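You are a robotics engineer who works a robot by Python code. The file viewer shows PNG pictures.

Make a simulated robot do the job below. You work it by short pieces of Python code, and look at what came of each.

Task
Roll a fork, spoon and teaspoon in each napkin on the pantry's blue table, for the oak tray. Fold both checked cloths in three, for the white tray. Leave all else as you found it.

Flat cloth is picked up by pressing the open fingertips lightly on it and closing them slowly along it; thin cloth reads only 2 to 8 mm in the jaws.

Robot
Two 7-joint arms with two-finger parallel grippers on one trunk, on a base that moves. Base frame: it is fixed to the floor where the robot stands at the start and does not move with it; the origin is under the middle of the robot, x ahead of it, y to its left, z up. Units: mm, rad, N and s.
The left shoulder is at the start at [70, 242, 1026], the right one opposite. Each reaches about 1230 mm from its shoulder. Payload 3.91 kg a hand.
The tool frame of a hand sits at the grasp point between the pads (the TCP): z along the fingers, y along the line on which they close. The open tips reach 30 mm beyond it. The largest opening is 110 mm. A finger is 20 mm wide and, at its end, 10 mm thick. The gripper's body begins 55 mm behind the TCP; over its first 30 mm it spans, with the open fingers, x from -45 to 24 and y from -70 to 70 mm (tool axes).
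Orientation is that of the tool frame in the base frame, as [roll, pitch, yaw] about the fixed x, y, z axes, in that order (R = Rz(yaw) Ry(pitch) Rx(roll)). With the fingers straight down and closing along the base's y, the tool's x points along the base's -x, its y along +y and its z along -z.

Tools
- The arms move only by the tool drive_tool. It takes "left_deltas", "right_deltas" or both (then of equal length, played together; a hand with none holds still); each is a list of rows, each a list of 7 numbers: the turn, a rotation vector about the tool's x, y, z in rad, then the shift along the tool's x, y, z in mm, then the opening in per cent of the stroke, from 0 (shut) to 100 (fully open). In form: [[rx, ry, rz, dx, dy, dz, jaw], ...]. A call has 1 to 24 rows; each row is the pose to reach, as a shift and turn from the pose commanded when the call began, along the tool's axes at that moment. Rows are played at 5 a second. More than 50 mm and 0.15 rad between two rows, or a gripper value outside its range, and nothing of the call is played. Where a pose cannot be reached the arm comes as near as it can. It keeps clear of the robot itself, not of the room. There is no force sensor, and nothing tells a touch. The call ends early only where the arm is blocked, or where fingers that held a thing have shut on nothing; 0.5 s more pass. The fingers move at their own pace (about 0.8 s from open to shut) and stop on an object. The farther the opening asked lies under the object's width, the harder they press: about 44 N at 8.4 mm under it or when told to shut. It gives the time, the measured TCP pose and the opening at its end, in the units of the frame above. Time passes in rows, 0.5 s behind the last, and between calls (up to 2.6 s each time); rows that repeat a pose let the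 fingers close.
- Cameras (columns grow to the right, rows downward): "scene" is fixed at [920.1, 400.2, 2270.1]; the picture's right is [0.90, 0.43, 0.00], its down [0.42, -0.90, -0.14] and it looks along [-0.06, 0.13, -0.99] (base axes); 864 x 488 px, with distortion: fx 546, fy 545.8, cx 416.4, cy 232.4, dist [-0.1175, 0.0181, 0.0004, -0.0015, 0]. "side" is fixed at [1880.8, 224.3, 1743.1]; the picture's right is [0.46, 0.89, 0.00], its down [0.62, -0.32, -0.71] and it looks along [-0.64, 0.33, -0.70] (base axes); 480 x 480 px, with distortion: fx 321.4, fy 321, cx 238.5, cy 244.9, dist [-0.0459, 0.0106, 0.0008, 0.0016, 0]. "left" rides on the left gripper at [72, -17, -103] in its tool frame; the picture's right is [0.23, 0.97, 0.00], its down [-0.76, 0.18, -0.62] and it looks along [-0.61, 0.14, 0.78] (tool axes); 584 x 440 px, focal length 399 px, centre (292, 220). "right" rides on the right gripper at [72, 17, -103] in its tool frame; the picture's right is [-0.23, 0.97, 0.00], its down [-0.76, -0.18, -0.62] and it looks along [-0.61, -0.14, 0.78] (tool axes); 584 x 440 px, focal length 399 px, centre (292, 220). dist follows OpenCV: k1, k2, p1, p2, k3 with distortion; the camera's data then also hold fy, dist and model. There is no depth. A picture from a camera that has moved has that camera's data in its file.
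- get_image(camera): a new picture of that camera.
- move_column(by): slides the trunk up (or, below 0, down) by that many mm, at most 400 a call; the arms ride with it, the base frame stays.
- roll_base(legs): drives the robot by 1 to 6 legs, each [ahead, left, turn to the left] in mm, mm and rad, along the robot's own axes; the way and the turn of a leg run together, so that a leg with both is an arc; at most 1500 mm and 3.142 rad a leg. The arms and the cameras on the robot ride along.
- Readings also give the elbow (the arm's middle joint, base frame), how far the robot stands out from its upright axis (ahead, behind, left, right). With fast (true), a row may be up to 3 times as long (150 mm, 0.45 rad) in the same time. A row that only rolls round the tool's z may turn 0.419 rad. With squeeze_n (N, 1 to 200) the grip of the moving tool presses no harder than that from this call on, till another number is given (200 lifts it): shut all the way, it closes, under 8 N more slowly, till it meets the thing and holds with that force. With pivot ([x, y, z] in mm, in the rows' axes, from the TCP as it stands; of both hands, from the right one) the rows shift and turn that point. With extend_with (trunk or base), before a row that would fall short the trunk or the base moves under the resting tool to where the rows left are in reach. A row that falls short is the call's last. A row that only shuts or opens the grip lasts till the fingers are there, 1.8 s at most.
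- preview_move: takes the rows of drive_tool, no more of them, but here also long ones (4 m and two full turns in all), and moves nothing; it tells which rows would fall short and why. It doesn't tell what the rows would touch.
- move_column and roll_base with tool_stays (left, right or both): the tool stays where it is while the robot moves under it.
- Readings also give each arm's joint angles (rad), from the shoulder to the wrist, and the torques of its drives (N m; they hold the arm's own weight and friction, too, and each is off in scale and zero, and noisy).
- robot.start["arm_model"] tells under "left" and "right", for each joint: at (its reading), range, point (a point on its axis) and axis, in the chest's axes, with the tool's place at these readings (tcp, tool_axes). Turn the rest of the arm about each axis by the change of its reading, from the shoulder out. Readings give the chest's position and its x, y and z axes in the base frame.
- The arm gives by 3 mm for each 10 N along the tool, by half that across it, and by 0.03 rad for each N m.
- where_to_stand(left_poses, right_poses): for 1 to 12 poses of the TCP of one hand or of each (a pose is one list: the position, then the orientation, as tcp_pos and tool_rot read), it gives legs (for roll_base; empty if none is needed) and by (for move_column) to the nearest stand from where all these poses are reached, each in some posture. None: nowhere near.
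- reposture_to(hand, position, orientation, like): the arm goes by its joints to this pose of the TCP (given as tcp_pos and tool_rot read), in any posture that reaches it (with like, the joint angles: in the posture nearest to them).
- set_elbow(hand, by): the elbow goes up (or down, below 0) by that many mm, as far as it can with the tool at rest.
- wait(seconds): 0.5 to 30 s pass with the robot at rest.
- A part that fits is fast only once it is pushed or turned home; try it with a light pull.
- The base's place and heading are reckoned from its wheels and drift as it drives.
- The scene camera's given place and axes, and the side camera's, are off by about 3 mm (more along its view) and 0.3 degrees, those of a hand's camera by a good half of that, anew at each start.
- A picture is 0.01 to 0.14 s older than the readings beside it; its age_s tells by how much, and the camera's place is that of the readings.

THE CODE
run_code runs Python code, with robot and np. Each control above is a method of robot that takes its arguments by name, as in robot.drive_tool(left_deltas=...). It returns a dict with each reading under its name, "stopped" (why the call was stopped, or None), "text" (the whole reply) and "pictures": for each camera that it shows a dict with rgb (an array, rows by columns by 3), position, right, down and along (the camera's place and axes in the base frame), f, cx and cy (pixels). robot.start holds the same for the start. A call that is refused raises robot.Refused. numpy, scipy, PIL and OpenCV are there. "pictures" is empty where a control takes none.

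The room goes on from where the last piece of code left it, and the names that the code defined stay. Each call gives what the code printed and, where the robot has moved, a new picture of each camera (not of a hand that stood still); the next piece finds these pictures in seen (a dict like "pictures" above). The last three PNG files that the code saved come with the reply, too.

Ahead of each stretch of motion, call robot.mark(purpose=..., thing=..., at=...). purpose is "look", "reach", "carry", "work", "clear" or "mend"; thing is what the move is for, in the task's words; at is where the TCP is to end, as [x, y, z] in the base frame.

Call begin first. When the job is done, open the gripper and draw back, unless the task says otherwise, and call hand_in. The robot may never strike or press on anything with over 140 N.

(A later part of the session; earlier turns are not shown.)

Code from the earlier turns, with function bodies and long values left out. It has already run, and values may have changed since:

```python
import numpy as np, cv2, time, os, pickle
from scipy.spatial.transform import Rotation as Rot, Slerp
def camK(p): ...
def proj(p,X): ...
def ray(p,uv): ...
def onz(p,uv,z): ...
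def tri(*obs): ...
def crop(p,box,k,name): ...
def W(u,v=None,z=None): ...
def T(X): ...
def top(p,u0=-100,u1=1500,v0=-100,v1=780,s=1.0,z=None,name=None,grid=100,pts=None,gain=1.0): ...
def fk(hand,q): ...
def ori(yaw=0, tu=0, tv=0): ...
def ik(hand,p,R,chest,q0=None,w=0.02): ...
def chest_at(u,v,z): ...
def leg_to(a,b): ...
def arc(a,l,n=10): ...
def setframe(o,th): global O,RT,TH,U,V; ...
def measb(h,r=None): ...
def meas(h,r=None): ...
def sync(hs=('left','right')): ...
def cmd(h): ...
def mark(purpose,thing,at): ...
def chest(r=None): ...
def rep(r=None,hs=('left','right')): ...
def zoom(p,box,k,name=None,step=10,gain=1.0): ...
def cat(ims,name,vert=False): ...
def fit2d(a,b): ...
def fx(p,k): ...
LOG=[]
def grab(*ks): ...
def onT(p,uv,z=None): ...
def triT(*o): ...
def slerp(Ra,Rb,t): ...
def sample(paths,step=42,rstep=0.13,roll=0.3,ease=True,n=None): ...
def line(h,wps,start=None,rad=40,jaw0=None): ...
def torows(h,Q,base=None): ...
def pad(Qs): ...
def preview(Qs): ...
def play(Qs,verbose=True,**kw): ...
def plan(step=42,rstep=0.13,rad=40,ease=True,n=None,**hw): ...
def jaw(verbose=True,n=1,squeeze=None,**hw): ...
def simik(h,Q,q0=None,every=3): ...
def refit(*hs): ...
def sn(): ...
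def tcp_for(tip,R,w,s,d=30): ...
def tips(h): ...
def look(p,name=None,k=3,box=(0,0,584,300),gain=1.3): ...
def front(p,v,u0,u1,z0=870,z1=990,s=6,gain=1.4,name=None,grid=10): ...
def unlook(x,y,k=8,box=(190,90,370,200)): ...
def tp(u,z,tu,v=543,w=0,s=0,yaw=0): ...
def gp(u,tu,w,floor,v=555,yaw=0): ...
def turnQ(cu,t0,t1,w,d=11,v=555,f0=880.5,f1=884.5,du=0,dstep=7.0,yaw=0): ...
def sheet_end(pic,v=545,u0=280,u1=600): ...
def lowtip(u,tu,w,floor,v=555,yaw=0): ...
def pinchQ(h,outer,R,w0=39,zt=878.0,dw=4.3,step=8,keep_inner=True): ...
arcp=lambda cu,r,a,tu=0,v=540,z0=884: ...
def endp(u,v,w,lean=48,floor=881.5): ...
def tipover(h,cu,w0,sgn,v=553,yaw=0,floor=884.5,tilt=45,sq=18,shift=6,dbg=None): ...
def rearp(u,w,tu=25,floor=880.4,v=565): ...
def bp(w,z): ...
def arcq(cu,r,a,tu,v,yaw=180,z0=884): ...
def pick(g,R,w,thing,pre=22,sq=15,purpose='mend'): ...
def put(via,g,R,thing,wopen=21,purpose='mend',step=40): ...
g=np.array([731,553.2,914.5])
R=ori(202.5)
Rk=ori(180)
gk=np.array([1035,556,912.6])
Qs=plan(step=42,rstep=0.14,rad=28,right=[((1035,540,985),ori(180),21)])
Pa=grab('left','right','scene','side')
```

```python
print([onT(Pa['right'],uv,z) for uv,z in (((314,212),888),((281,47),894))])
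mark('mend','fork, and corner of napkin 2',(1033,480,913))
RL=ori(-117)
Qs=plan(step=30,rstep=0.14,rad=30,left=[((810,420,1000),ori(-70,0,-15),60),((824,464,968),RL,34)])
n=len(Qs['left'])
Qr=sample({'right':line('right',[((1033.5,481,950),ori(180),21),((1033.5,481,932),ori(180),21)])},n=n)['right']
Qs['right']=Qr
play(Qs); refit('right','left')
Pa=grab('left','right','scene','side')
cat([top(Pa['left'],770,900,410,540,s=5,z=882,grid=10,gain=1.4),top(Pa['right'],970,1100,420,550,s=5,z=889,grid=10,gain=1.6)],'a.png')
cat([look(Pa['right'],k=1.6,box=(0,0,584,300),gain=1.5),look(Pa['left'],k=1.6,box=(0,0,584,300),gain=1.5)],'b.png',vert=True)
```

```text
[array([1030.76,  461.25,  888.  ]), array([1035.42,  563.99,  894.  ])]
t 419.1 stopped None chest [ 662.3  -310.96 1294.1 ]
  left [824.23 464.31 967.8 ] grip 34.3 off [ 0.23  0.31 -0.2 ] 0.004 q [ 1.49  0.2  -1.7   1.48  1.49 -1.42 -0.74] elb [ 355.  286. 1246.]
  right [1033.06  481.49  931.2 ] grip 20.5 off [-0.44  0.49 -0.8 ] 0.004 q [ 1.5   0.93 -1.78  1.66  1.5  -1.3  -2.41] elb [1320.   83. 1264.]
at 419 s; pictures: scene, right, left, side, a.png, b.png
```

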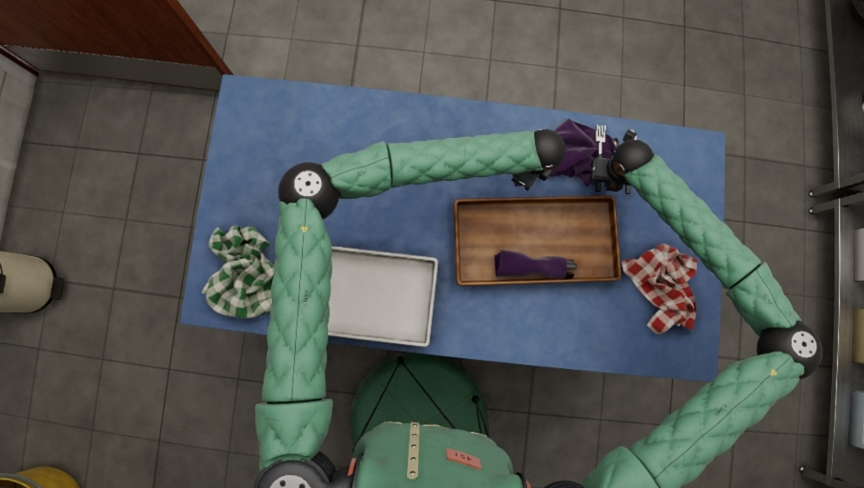

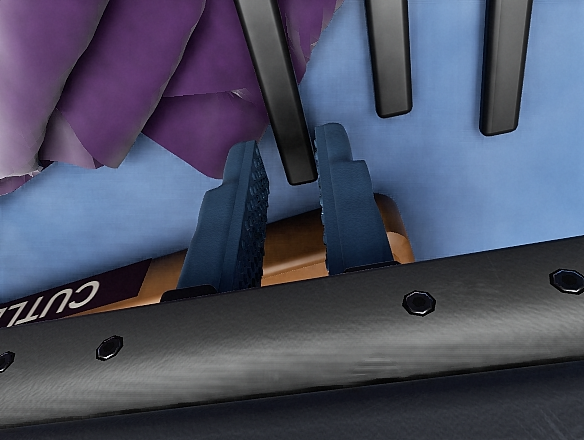

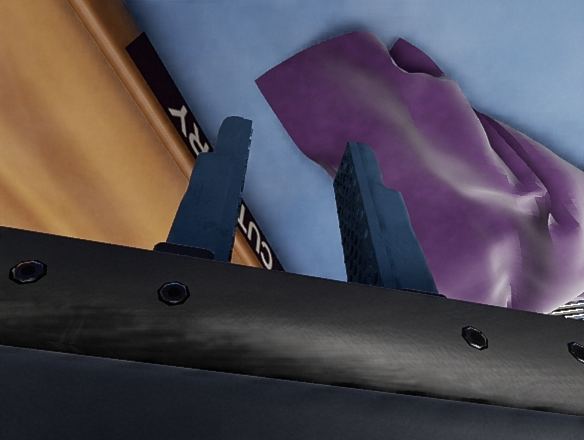

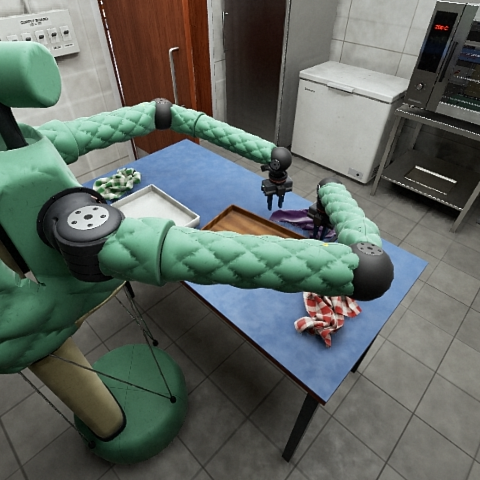

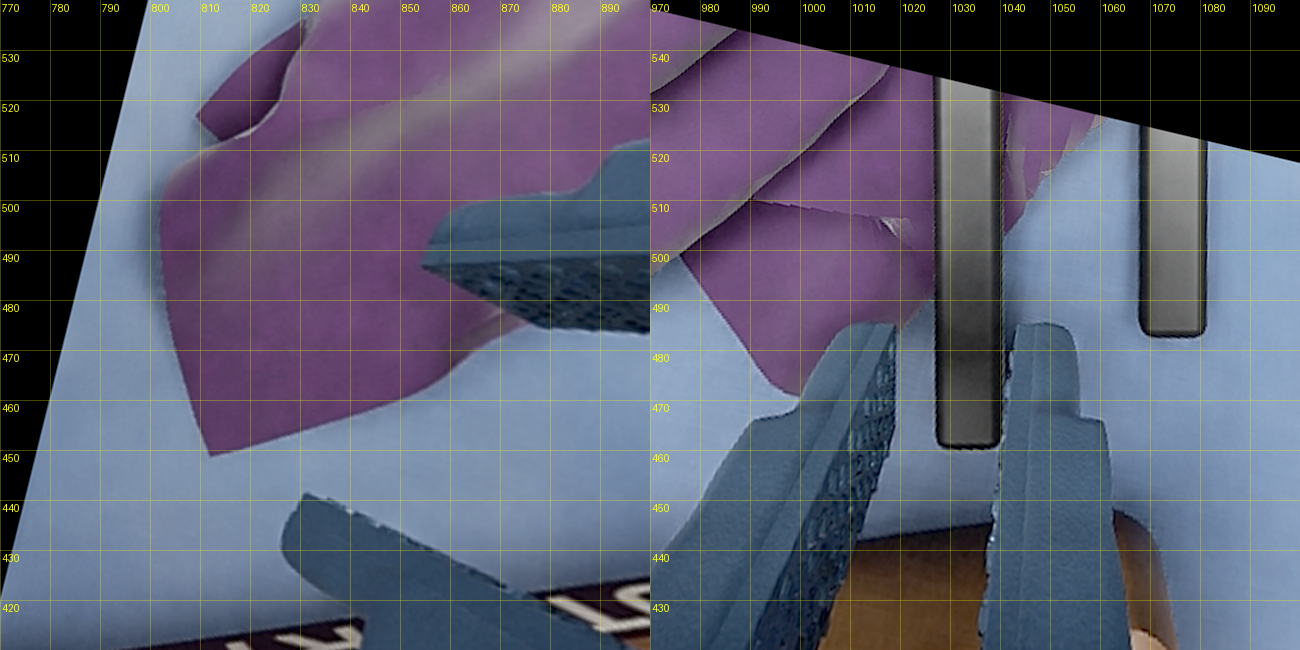

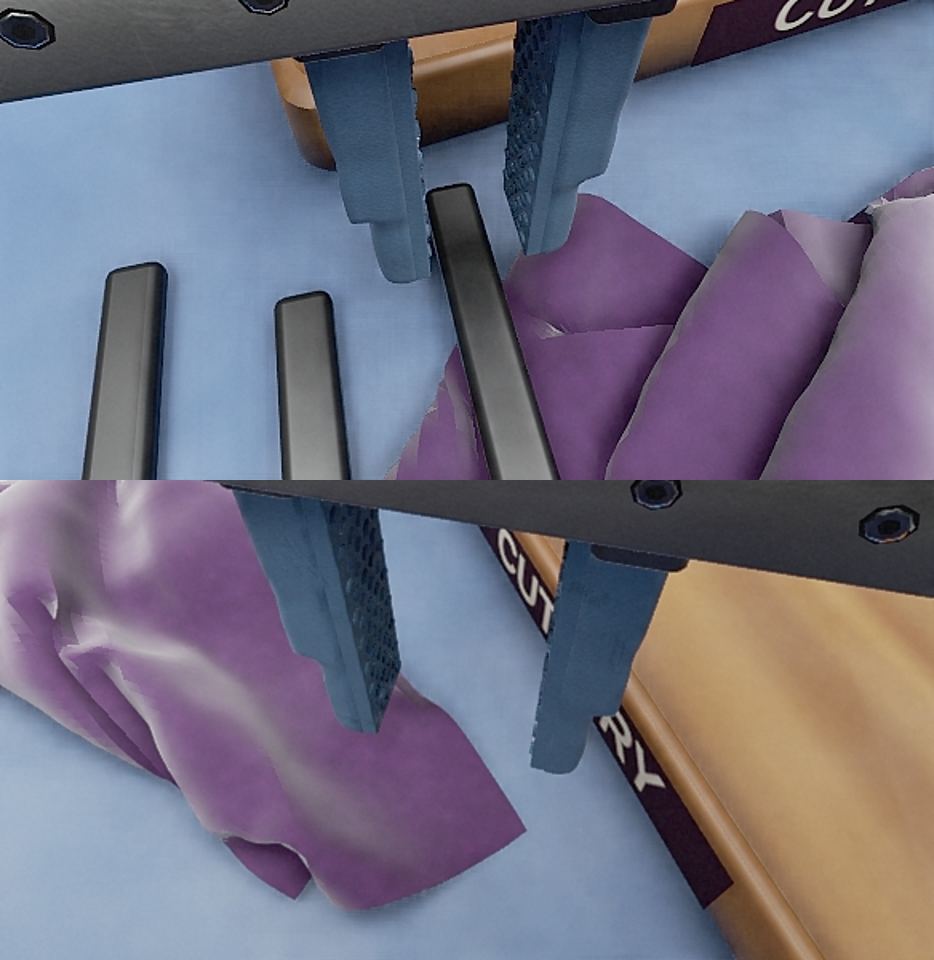

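```python
def flatpinch(h,c,R,w0=32,zt=879.0,dw=4.0,step=10,hold=4):
    """both fingertips on the cloth around c, closing symmetrically"""
    p=tcp_for((c[0],c[1],zt),R,0,0)
    Q=sample({h:line(h,[(p+[0,0,14],R,w0),(p+[0,0,4],R,w0)],rad=8)},step=max(step,14))[h]
    Q+=[(p+[0,0,1.5],R,w0),(p,R,w0)]
    Q+=[(p,R,w) for w in np.linspace(w0,13.5,int(round((w0-13.5)/dw))+1)[1:]]
    return Q+[(p+[0,0,0.6],R,0)]*hold
RL=ori(-120); b=np.array([0.5,0.866]); c=np.array([812,449])+b*(8+16)
QL=flatpinch('left',c,RL)
gF=np.array([1033.6,474,913.3]); RF=ori(180)
QR=sample({'right':line('right',[(gF+[0,0,12],RF,20),(gF,RF,20)],rad=5)},n=8)['right']
QR+=[(gF,RF,20)]*(len(QL)-len(QR)-4)+[(gF,RF,0)]*4
play({'left':QL,'right':QR},squeeze_n=20)
mark('mend','fork, and corner of napkin 2',gF+[0,0,45])
Qs=plan(step=10,left=[(cmd('left')[0]+[0,0,35],RL,0)],right=[(gF+[0,0,45],RF,0)])
play(Qs)
Pa=grab('left','right','scene','side')
cat([look(Pa['right'],k=1.6,box=(0,0,584,300),gain=1.5),look(Pa['left'],k=1.6,box=(0,0,584,300),gain=1.5)],'b.png',vert=True)
```

```text
t 423.7 stopped None chest [ 662.09 -311.52 1295.7 ]
  left [824.42 469.68 910.5 ] grip 1.8 off [ 0.42 -0.11  0.9 ] 0.005 q [ 1.44  0.18 -1.74  1.42  1.45 -1.36 -0.81] elb [ 364.  283. 1217.]
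  right [1033.92  473.8   913.4 ] grip 13.0 off [ 0.32 -0.2   0.1 ] 0.004 q [ 1.49  0.93 -1.8   1.66  1.48 -1.28 -2.41] elb [1320.   81. 1259.]
t 425.2 stopped None chest [ 662.25 -311.37 1295.7 ]
  left [823.88 469.67 944.4 ] grip 1.8 off [-0.12 -0.12 -0.2 ] 0.004 q [ 1.46  0.2  -1.71  1.45  1.47 -1.4  -0.8 ] elb [ 358.  285. 1233.]
  right [1033.97  474.21  958.4 ] grip 13.0 off [0.37 0.21 0.1 ] 0.004 q [ 1.53  0.95 -1.77  1.69  1.51 -1.34 -2.41] elb [1326.   76. 1274.]
at 425 s; pictures: scene, right, left, side, b.png
```

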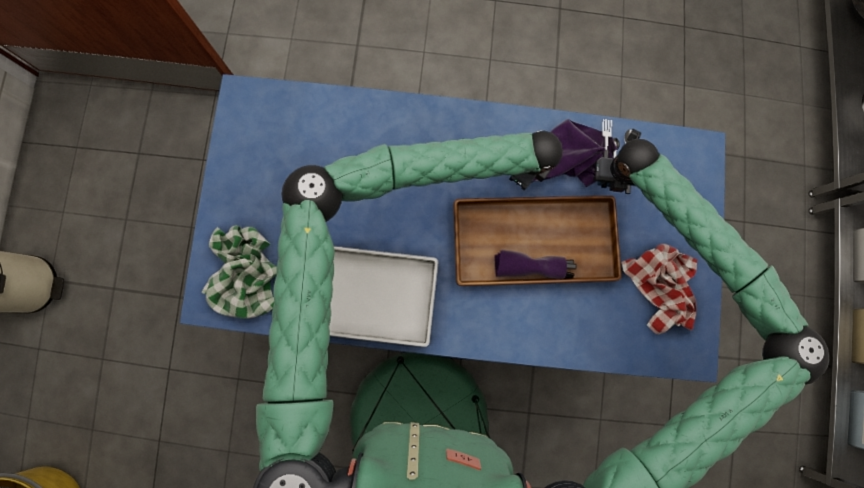

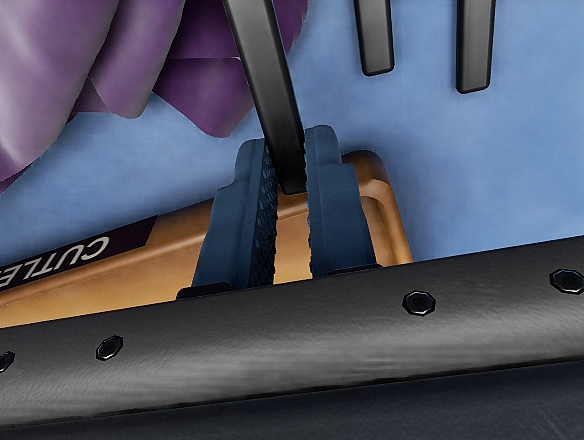

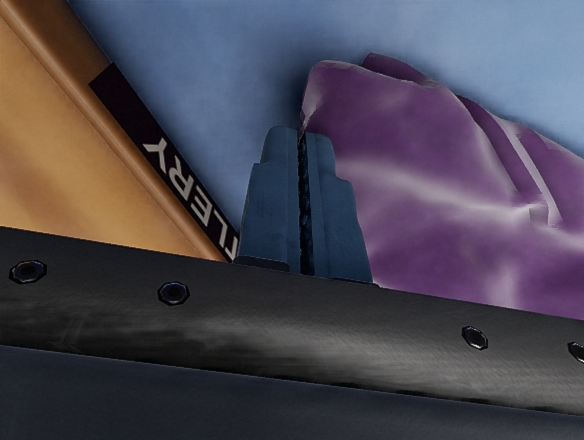

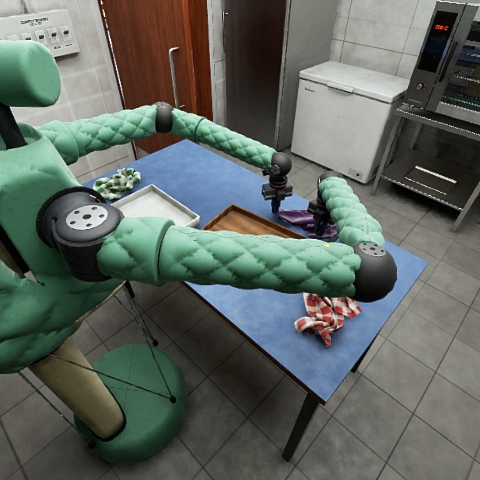

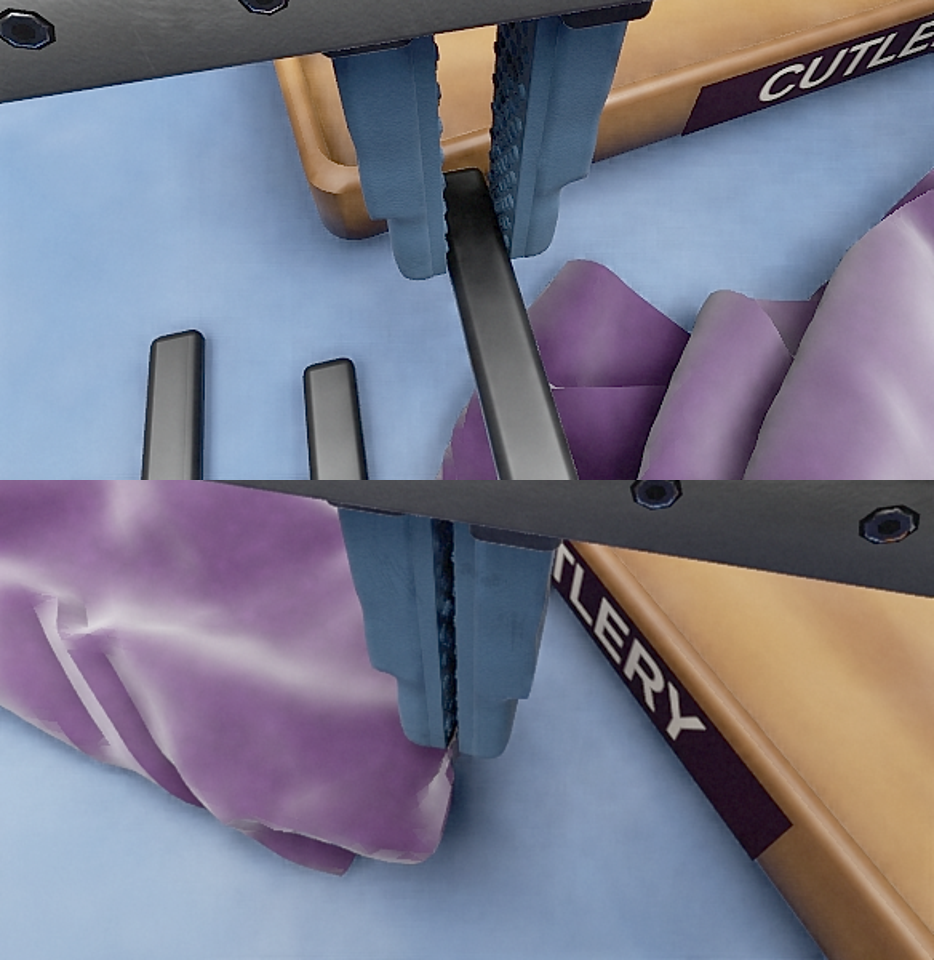

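```python
mark('mend','napkin 2: hang it by a corner',(620,480,1450))
Qs=plan(step=34,rad=60,left=[((790,475,1080),ori(-112),0),((660,480,1370),ori(-95),0),((620,480,1450),ori(-90),0)])
play(Qs)
Pa=grab('scene'); top(Pa['scene'],500,1200,400,800,s=1.5,z=885,grid=50,gain=1.6,name='a.png')
Pa=grab('left','right','scene','side')
zoom(Pa['side'],(180,20,360,260),4,'b.png',gain=1.4)
```

```text
t 429.4 stopped None chest [ 660.3  -312.03 1294.9 ]
  left [ 619.23  480.49 1450.1 ] grip 1.8 off [-0.77  0.49  0.1 ] 0.005 q [ 2.02  0.47 -1.56  1.47  1.95 -1.82 -0.5 ] elb [ 211.  203. 1512.]
at 433 s; pictures: scene, left, side, a.png, b.png
```

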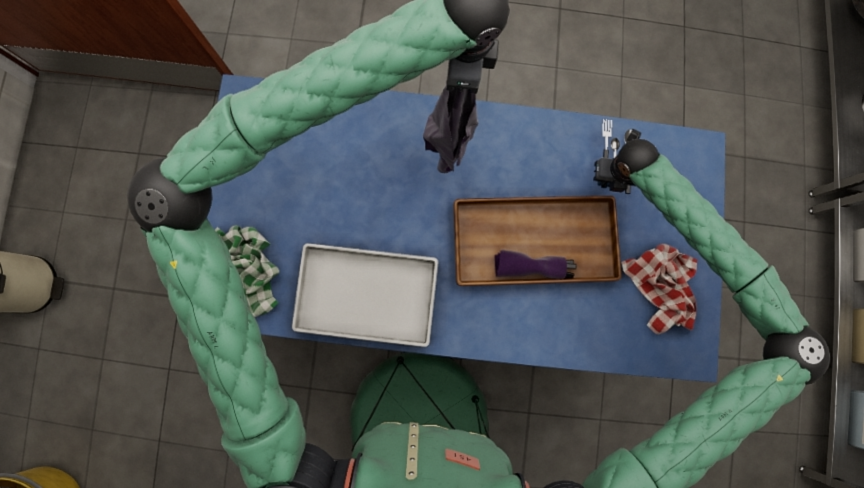

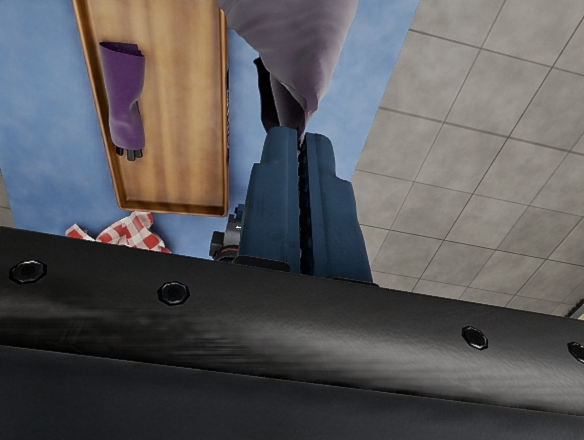

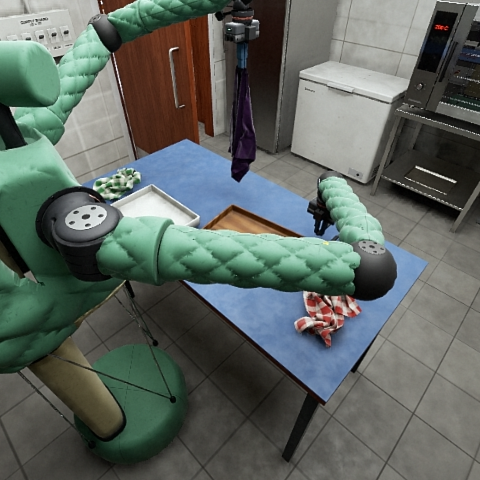

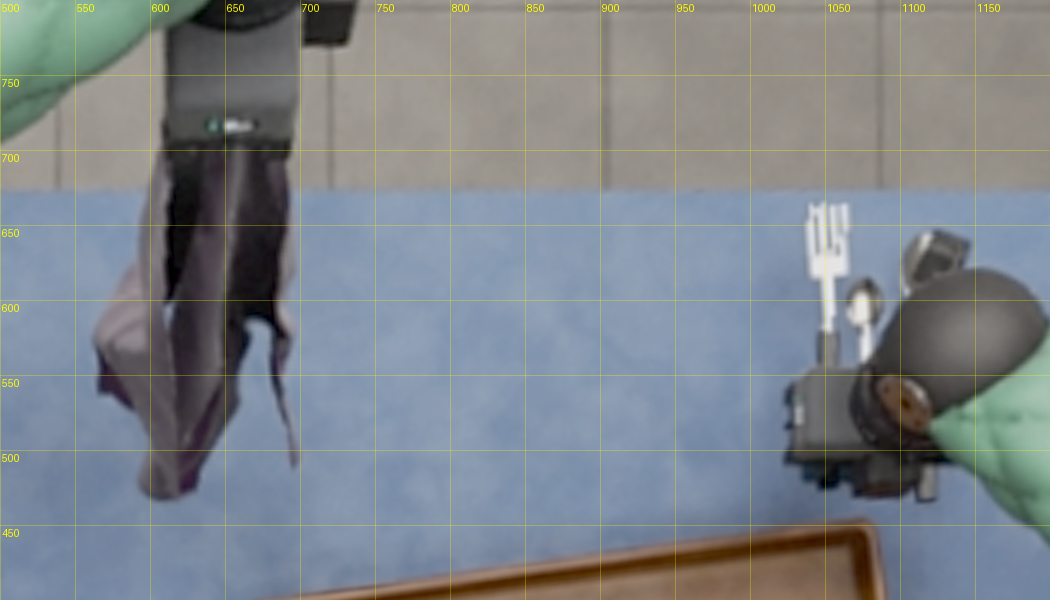

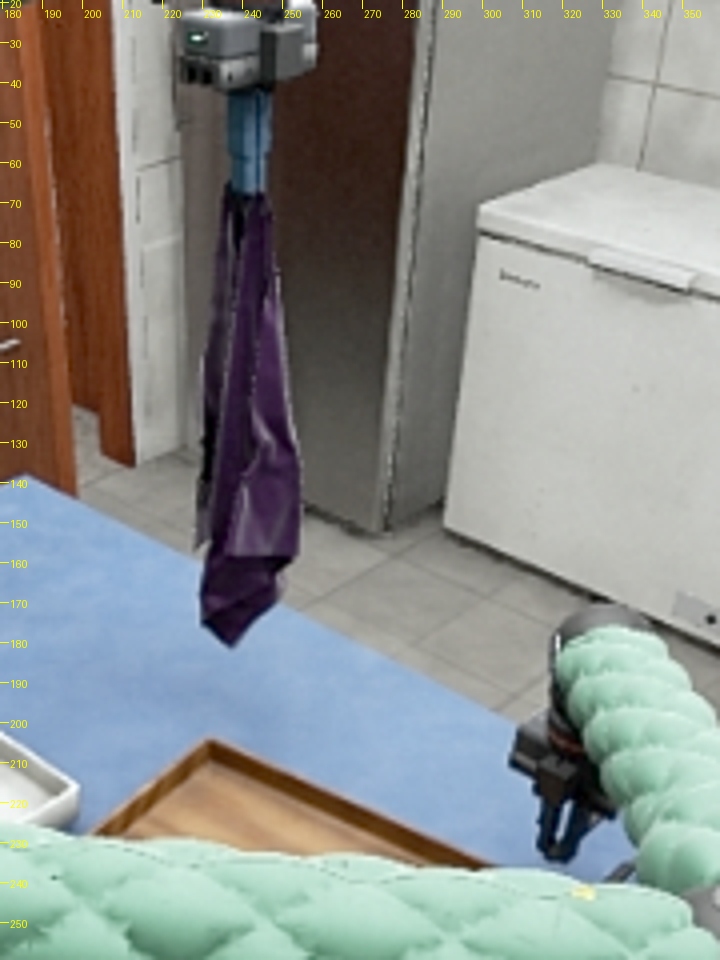

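```python
Rk=ori(180,0,3); gk=tcp_for((1030,476,883.2),Rk,0,0)
mark('mend','fork',gk)
Qs=plan(step=12,rad=10,right=[(gk+[0,0,8],Rk,0)])
Qs['right']+=[(gk+[0,0,3],Rk,0),(gk,Rk,0),(gk,Rk,0),(gk,Rk,21)]
play(Qs)
Pa=grab('left','right','scene','side')
cat([zoom(Pa['side'],(215,120,265,190),12,gain=1.6,step=5),zoom(Pa['scene'],(418,110,488,180),12,gain=1.8,step=5)],'a.png')
print(triT((Pa['side'],(235.7,158)),(Pa['scene'],(452,171))))
```

```text
t 435.8 stopped None chest [ 660.25 -311.58 1294.9 ]
  right [1030.24  477.95  913.  ] grip 21.1 off [ 0.24  0.38 -0.16] 0.002 q [ 1.48  0.91 -1.79  1.63  1.52 -1.32 -2.43] elb [1313.   90. 1255.]
(array([ 648.83,  421.44, 1107.22]), [12.6, 12.6])
at 436 s; pictures: scene, right, side, a.png
```

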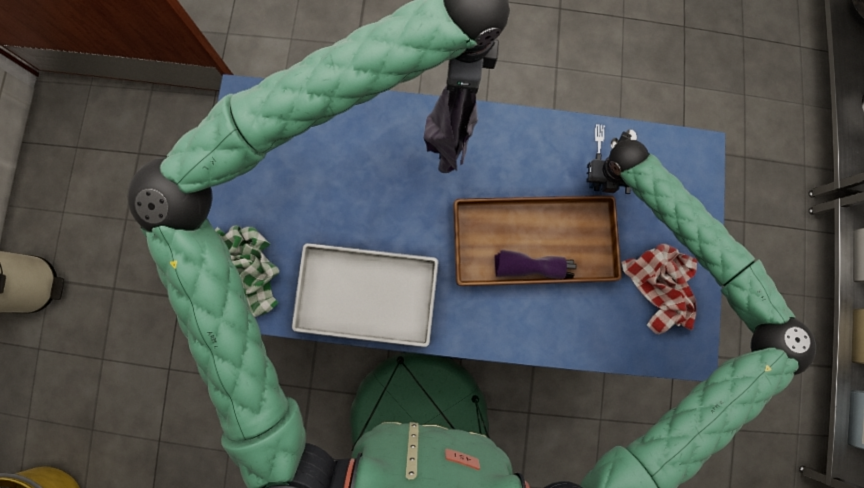

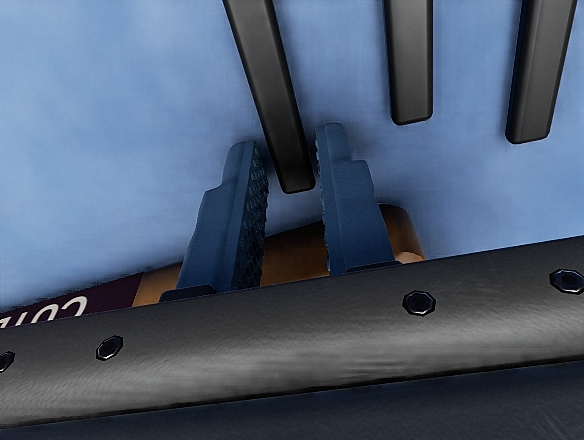

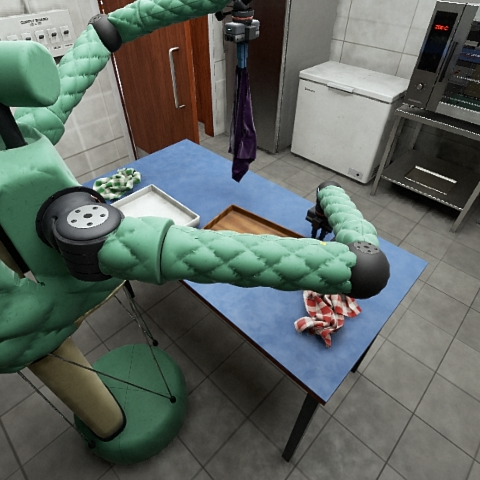

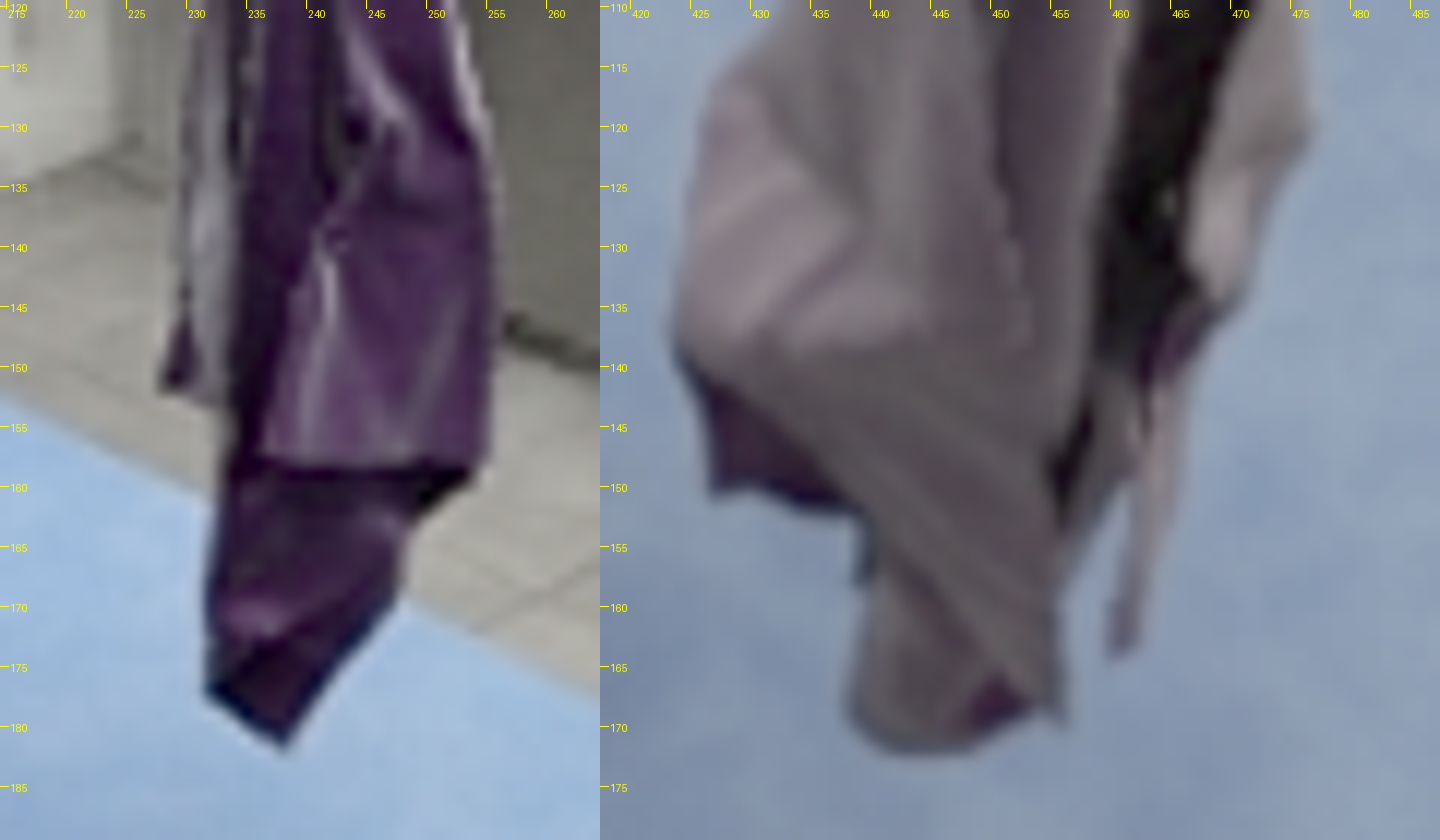

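```python
tipL=np.mean(tips('left'),0); print(tipL)
for a in ((236.3,158.2),(227.8,152),(238,182),(254.5,158)):
    for b_ in ((460.5,164),(456,170),(445,172),(427,151),(439,158),(464,140)):
        X,e=triT((Pa['side'],a),(Pa['scene'],b_))
        if e[0]<6: print(a,b_,X,e,'dist',np.linalg.norm(X-tipL).round())
```

```text
[ 619.42  480.5  1419.8 ]
(236.3, 158.2) (460.5, 164) [ 658.98  429.49 1110.32] [1.7, 1.7] dist 316.0
(227.8, 152) (456, 170) [ 646.51  402.16 1144.21] [2.6, 2.6] dist 288.0
(227.8, 152) (427, 151) [ 583.39  455.   1098.42] [3.1, 3.1] dist 324.0
(227.8, 152) (439, 158) [ 609.61  434.05 1117.27] [0.0, 0.0] dist 306.0
(238, 182) (456, 170) [654.89 445.21 991.95] [0.2, 0.2] dist 431.0
(238, 182) (439, 158) [613.17 483.77 953.58] [3.3, 3.3] dist 466.0
at 436 s; pictures: none, as the robot has not moved
```

```python
Rg=ori(0,0,-70); tipC=np.array([660,452,1124.]); pre=tcp_for(tipC,Rg,0,0)-70*Rg[:,2]
p,R=cmd('right')
Qs=plan(step=42,rstep=0.14,rad=50,right=[(p+[0,0,60],R,24),((880,430,1090),ori(95,0,-20),30),((730,370,1160),ori(25,0,-55),30),(pre,Rg,24)])
print(len(Qs['right']),pre); preview(Qs); simik('right',Qs['right'])
```

```text
27 [ 660.    358.03 1158.2 ]
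every row is in reach
0 [1030.  478.  934.] [ 1.49  0.9  -1.78  1.62  1.54 -1.35 -2.44] 0.0 0.0 [1317.   99. 1255.]
3 [1002.  469.  995.] [ 1.54  0.93 -1.73  1.72  1.54 -1.35 -2.09] 0.0 0.0 [1328.   88. 1273.]
6 [ 961.  456. 1027.] [ 1.55  0.94 -1.69  1.83  1.47 -1.3  -1.58] 0.0 0.0 [1331.   84. 1278.]
9 [ 921.  443. 1058.] [ 1.56  0.93 -1.65  1.93  1.35 -1.31 -1.05] 0.0 0.0 [1326.   90. 1283.]
12 [ 879.  429. 1087.] [ 1.57  0.88 -1.62  2.01  1.23 -1.38 -0.51] 0.0 0.0 [1310.  110. 1289.]
15 [ 834.  412. 1111.] [ 1.53  0.88 -1.55  2.12  1.05 -1.33 -0.03] 0.0 0.0 [1307.  112. 1274.]
18 [ 788.  393. 1133.] [ 1.47  0.82 -1.49  2.22  0.81 -1.38  0.48] 0.0 0.0 [1287.  131. 1252.]
21 [ 742.  375. 1153.] [ 1.42  0.71 -1.46  2.27  0.57 -1.56  0.94] 0.0 0.0 [1243.  167. 1229.]
24 [ 688.  363. 1159.] [ 1.36  0.59 -1.47  2.29  0.3  -1.68  1.33] 0.0 0.0 [1189.  198. 1194.]
26 [ 660.  358. 1158.] [ 1.32  0.53 -1.48  2.28  0.14 -1.74  1.51] 0.0 0.0 [1157.  212. 1172.]
at 436 s; pictures: scene, side
```

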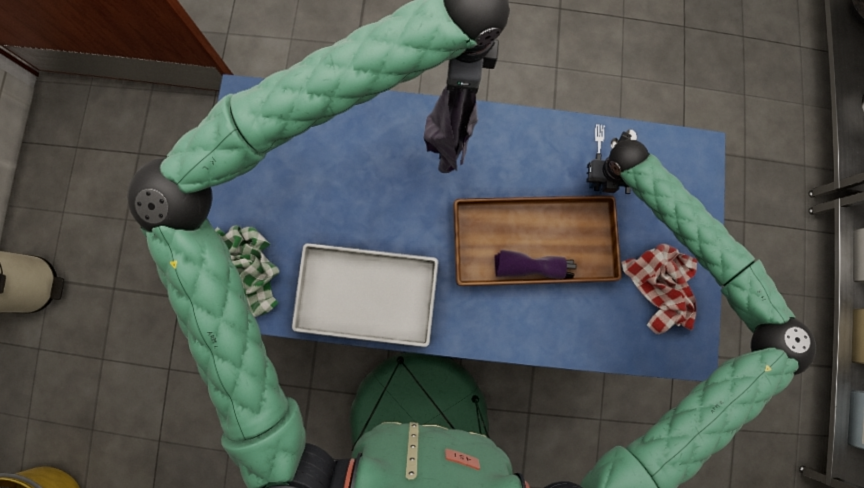

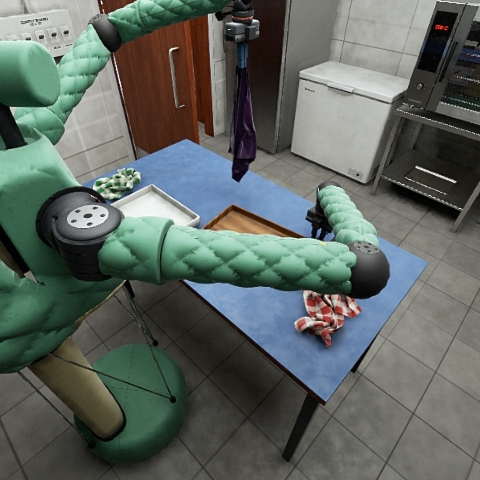

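```python
pre=np.array([668,345,1163.]); mark('mend','napkin 2: second corner',tcp_for(tipC,Rg,0,0))
Qs=plan(step=42,rstep=0.14,rad=50,right=[(p+[0,0,60],R,24),((880,420,1090),ori(95,0,-20),30),((740,360,1160),ori(25,0,-55),30),(pre,Rg,26)])
play(Qs); refit('right')
Pa=grab('left','right','scene','side')
look(Pa['right'],'b.png',k=2.2,box=(60,0,520,340),gain=1.7)
cat([zoom(Pa['side'],(205,120,265,200),10,gain=1.6,step=5),zoom(Pa['scene'],(418,120,488,200),10,gain=1.8,step=5)],'a.png')
```

```text
t 443.3 stopped None chest [ 657.64 -312.   1294.4 ]
  right [ 667.76  344.71 1161.6 ] grip 27.0 off [-0.24 -0.29 -1.4 ] 0.006 q [ 1.32  0.55 -1.47  2.33  0.13 -1.77  1.51] elb [1163.  199. 1178.]
at 443 s; pictures: scene, right, side, b.png, a.png
```

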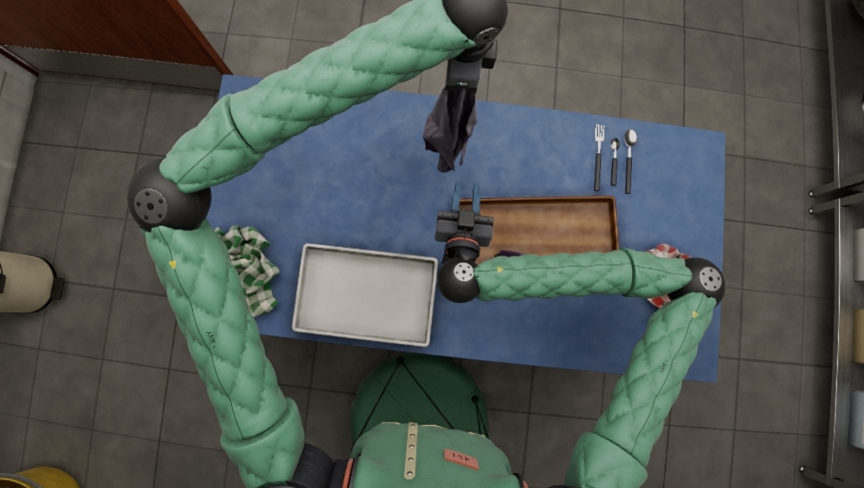

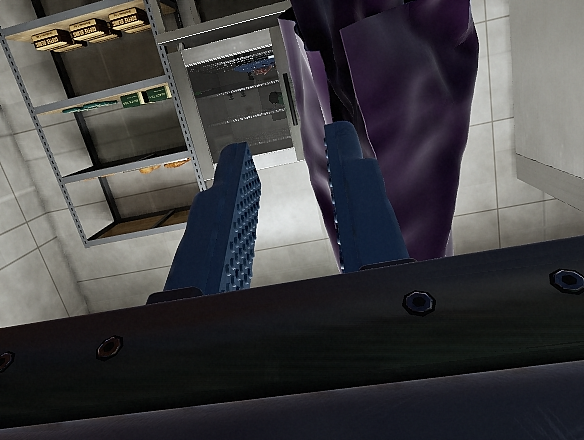

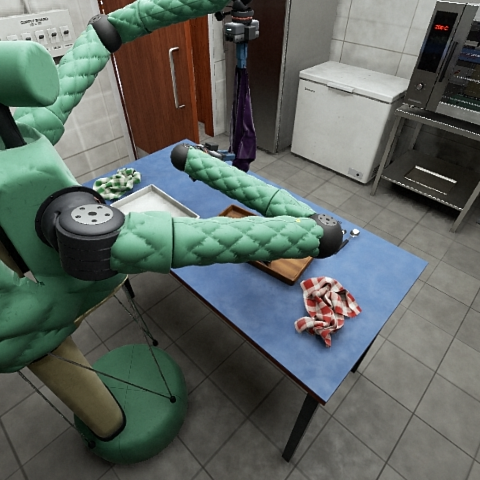

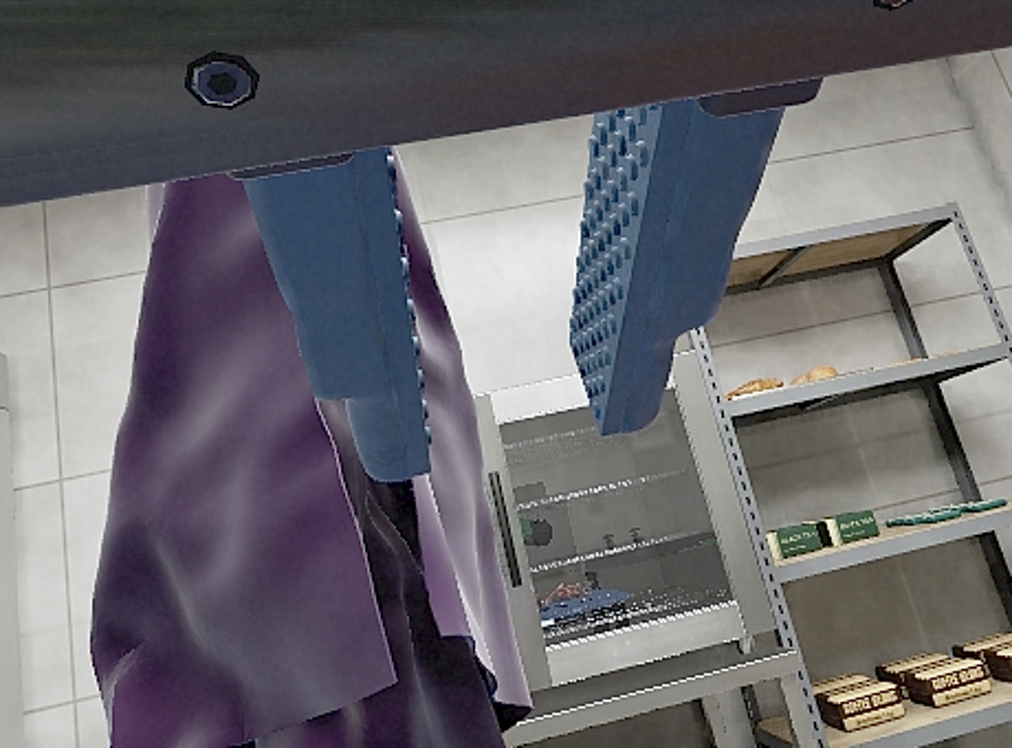

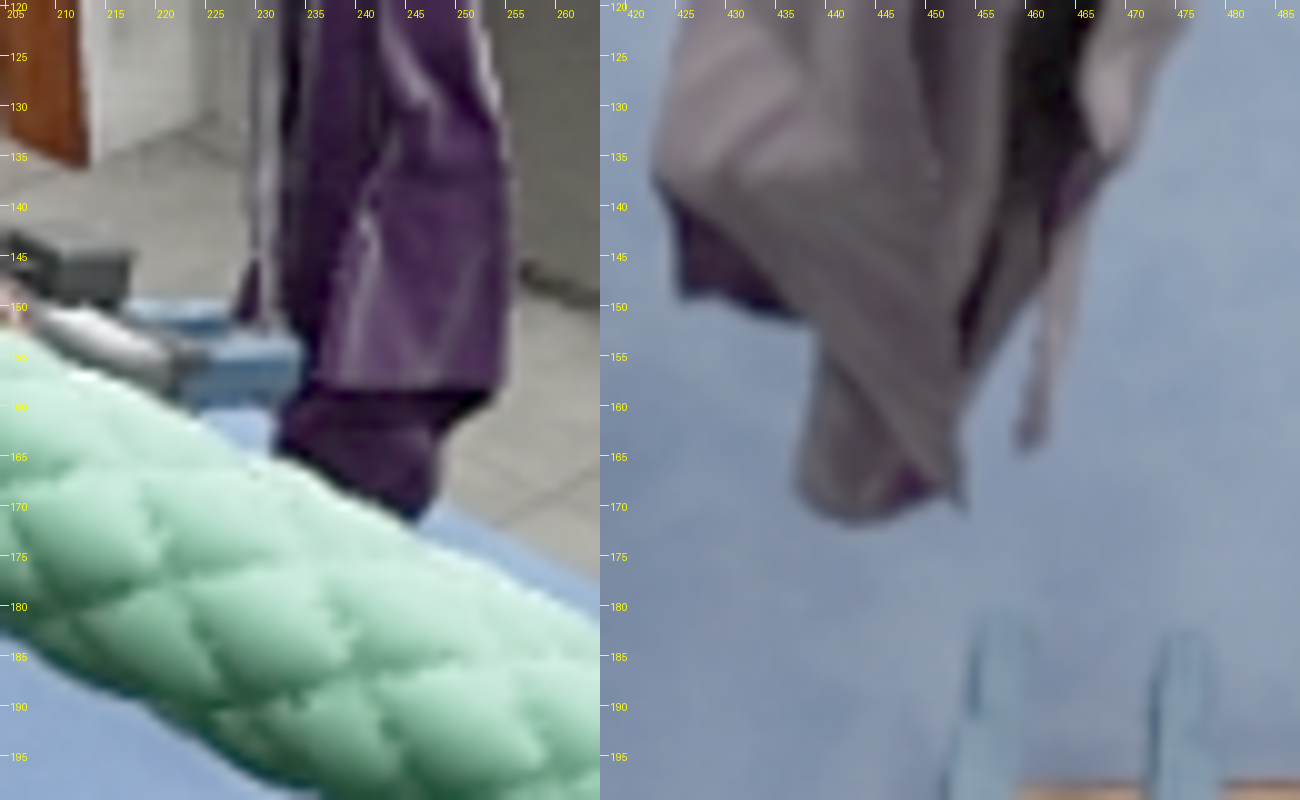

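```python
tipL=np.mean(tips('left'),0)
for nm,a in (('A',(339.5,30)),('B',(320,51)),('B2',(279,19.5))):
    for b_ in ((460,164.5),(453.7,170),(443,172),(425.5,149.5),(463,141)):
        X,e=triT((Pa['right'],a),(Pa['scene'],b_))
        if e[0]<5: print(nm,b_,X,e,'dist',np.linalg.norm(X-tipL).round(),'side',proj(Pa['side'],W(X)[None])[0])
zoom(Pa['right'],(260,0,400,140),7,'a.png',gain=2.2)
```

```text
A (453.7, 170) [ 643.09  412.76 1110.17] [1.4, 1.4] dist 318.0 side [229.96 158.49]
B (460, 164.5) [ 654.04  425.24 1115.7 ] [2.7, 2.7] dist 311.0 side [234.2  157.04]
B (453.7, 170) [ 647.84  411.28 1116.32] [3.5, 3.5] dist 312.0 side [230.52 157.64]
B (463, 141) [ 654.73  480.23 1112.19] [3.4, 3.4] dist 310.0 side [244.05 152.93]
B2 (460, 164.5) [ 662.51  430.04 1097.55] [4.9, 4.9] dist 329.0 side [236.64 161.51]
at 443 s; pictures: a.png
```

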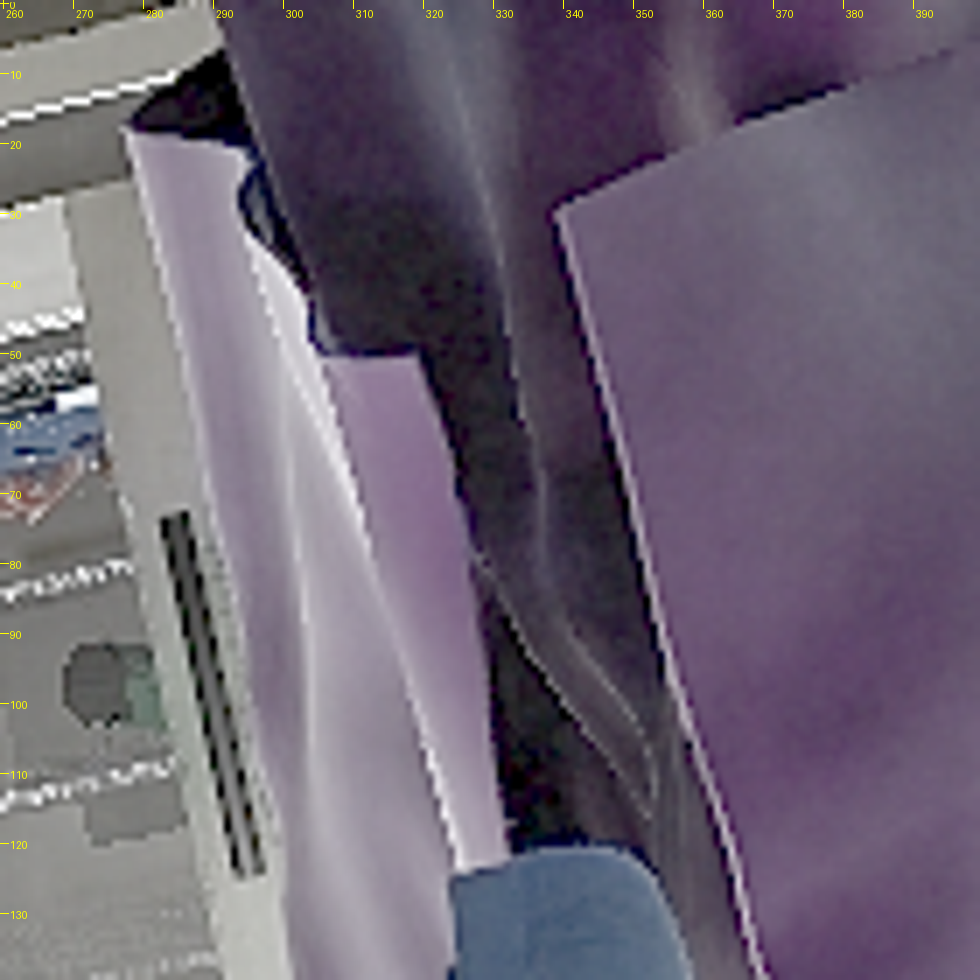

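```python
for uv in ((360,20.5),(380,12),(397,6)):
    best=None
    for t in np.linspace(0,1,101):
        q=(453.7+(423-453.7)*t,169+(137.5-169)*t); X,e=triT((Pa['right'],uv),(Pa['scene'],q))
        if best is None or e[0]<best[0]: best=(e[0],X,t)
    print(uv,best)
# vertical edge of A
for uv in ((354,92),(367,138)):
    print(uv,[onT(Pa['right'],uv,z).round() for z in (1130,1140,1150,1160)])
print('cam',T(Pa['right']['position']))
```

```text
(360, 20.5) (0.0, array([ 631.09,  427.36, 1106.87]), np.float64(0.18))
(380, 12) (0.1, array([ 620.56,  436.9 , 1104.41]), np.float64(0.32))
(397, 6) (0.1, array([ 610.87,  445.69, 1102.67]), np.float64(0.45))
(354, 92) [array([ 649.,  258., 1130.]), array([ 634.,  502., 1140.]), array([ 619.,  746., 1150.]), array([ 605.,  990., 1160.])]
(367, 138) [array([ 651.,  233., 1130.]), array([ 646.,  298., 1140.]), array([ 641.,  363., 1150.]), array([ 636.,  428., 1160.])]
cam [ 651.46  223.66 1128.6 ]
at 443 s; pictures: none, as the robot has not moved
```

```python
Rz=lambda a: Rot.from_euler('z',a,degrees=True).as_matrix()
Rg=Rz(45)@ori(0,0,-72); tipC=np.array([623.3,427.3,1121.]); g=tcp_for(tipC,Rg,0,0)
mark('mend','napkin 2: second corner',g)
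Qs=plan(step=20,rstep=0.12,rad=10,right=[(g-52*Rg[:,2],Rg,21)])
play(Qs)
Pa=grab('right','scene'); i0=look(Pa['right'],k=2.2,box=(100,0,480,300),gain=1.9)
i1=zoom(Pa['scene'],(418,130,498,210),8,gain=1.8,step=5)
cat([i0,i1],'a.png')
A=np.array([642,413,1110.]); print(proj(Pa['right'],W(A)[None]))
```

```text
t 446.2 stopped None chest [ 659.08 -312.43 1294.9 ]
  right [ 679.13  372.27 1146.1 ] grip 21.1 off [ 0.69  0.12 -0.24] 0.004 q [ 1.38  0.85 -1.54  2.27  0.33 -0.67  1.16] elb [1291.  109. 1222.]
[[278.8   79.15]]
at 446 s; pictures: scene, right, side, a.png
```

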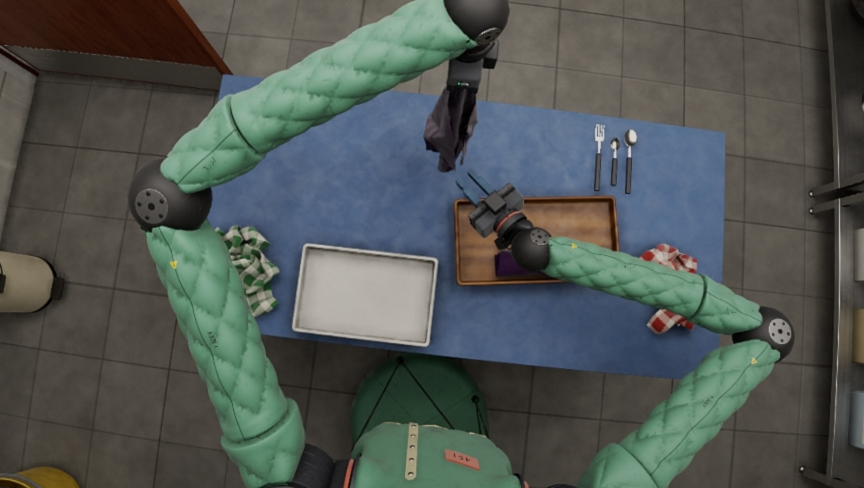

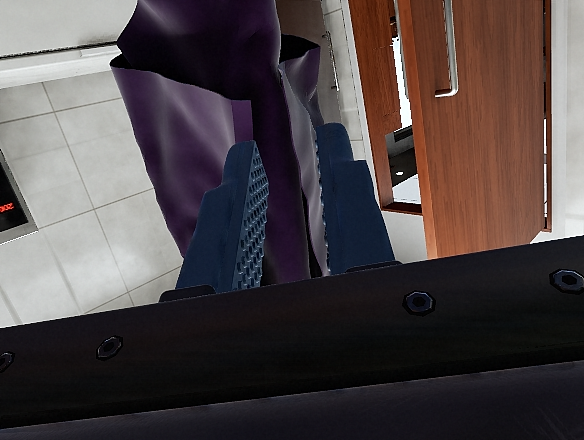

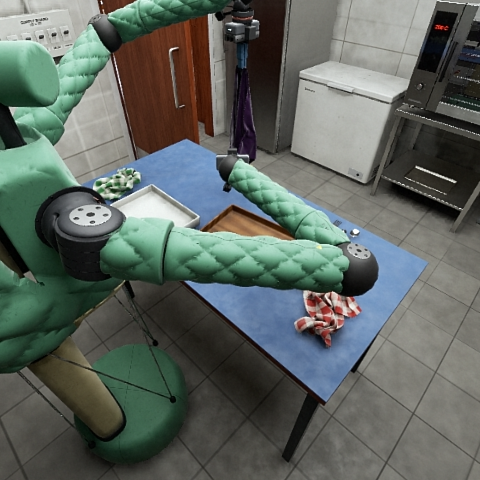

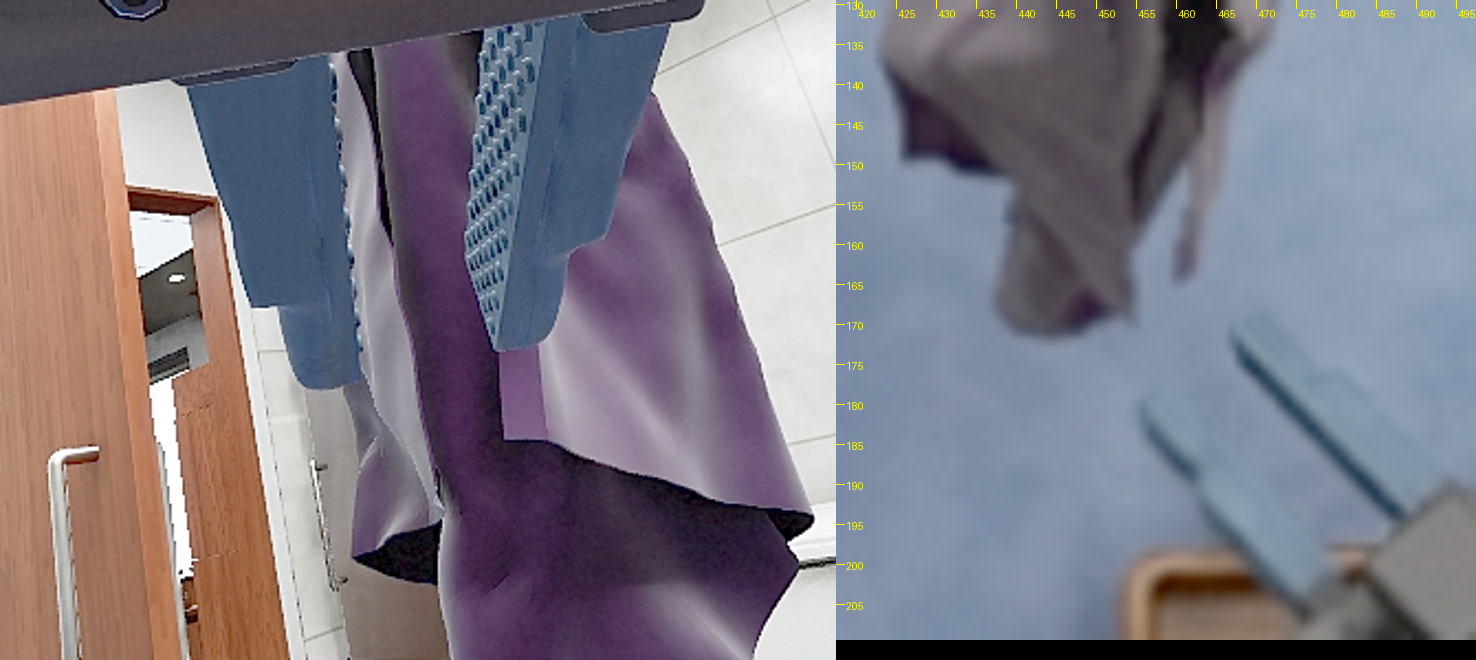

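```python
Pprev=LOG[-2]['right']
A,eA=triT((Pprev,(339.3,29.5)),(Pa['right'],(280.3,82))); B,eB=triT((Pprev,(319,50.3)),(Pa['right'],(251.4,101)))
p,R=meas('right'); print(A,eA,B,eB); print(R.T@(A-p),R.T@(B-p), 'y axis',R[:,1])
for uv0,uv1 in (((354,92),None),):
    pass
zoom(Pa['right'],(230,40,340,200),6,'a.png',gain=2.2)
```

```text
[ 641.81  412.47 1110.57] [0.7, 0.7] [ 651.82  422.09 1115.69] [0.3, 0.3]
[16.62 -2.17 63.17] [ 11.82 -16.03  61.28] y axis [-0.71 -0.71  0.  ]
at 446 s; pictures: a.png
```

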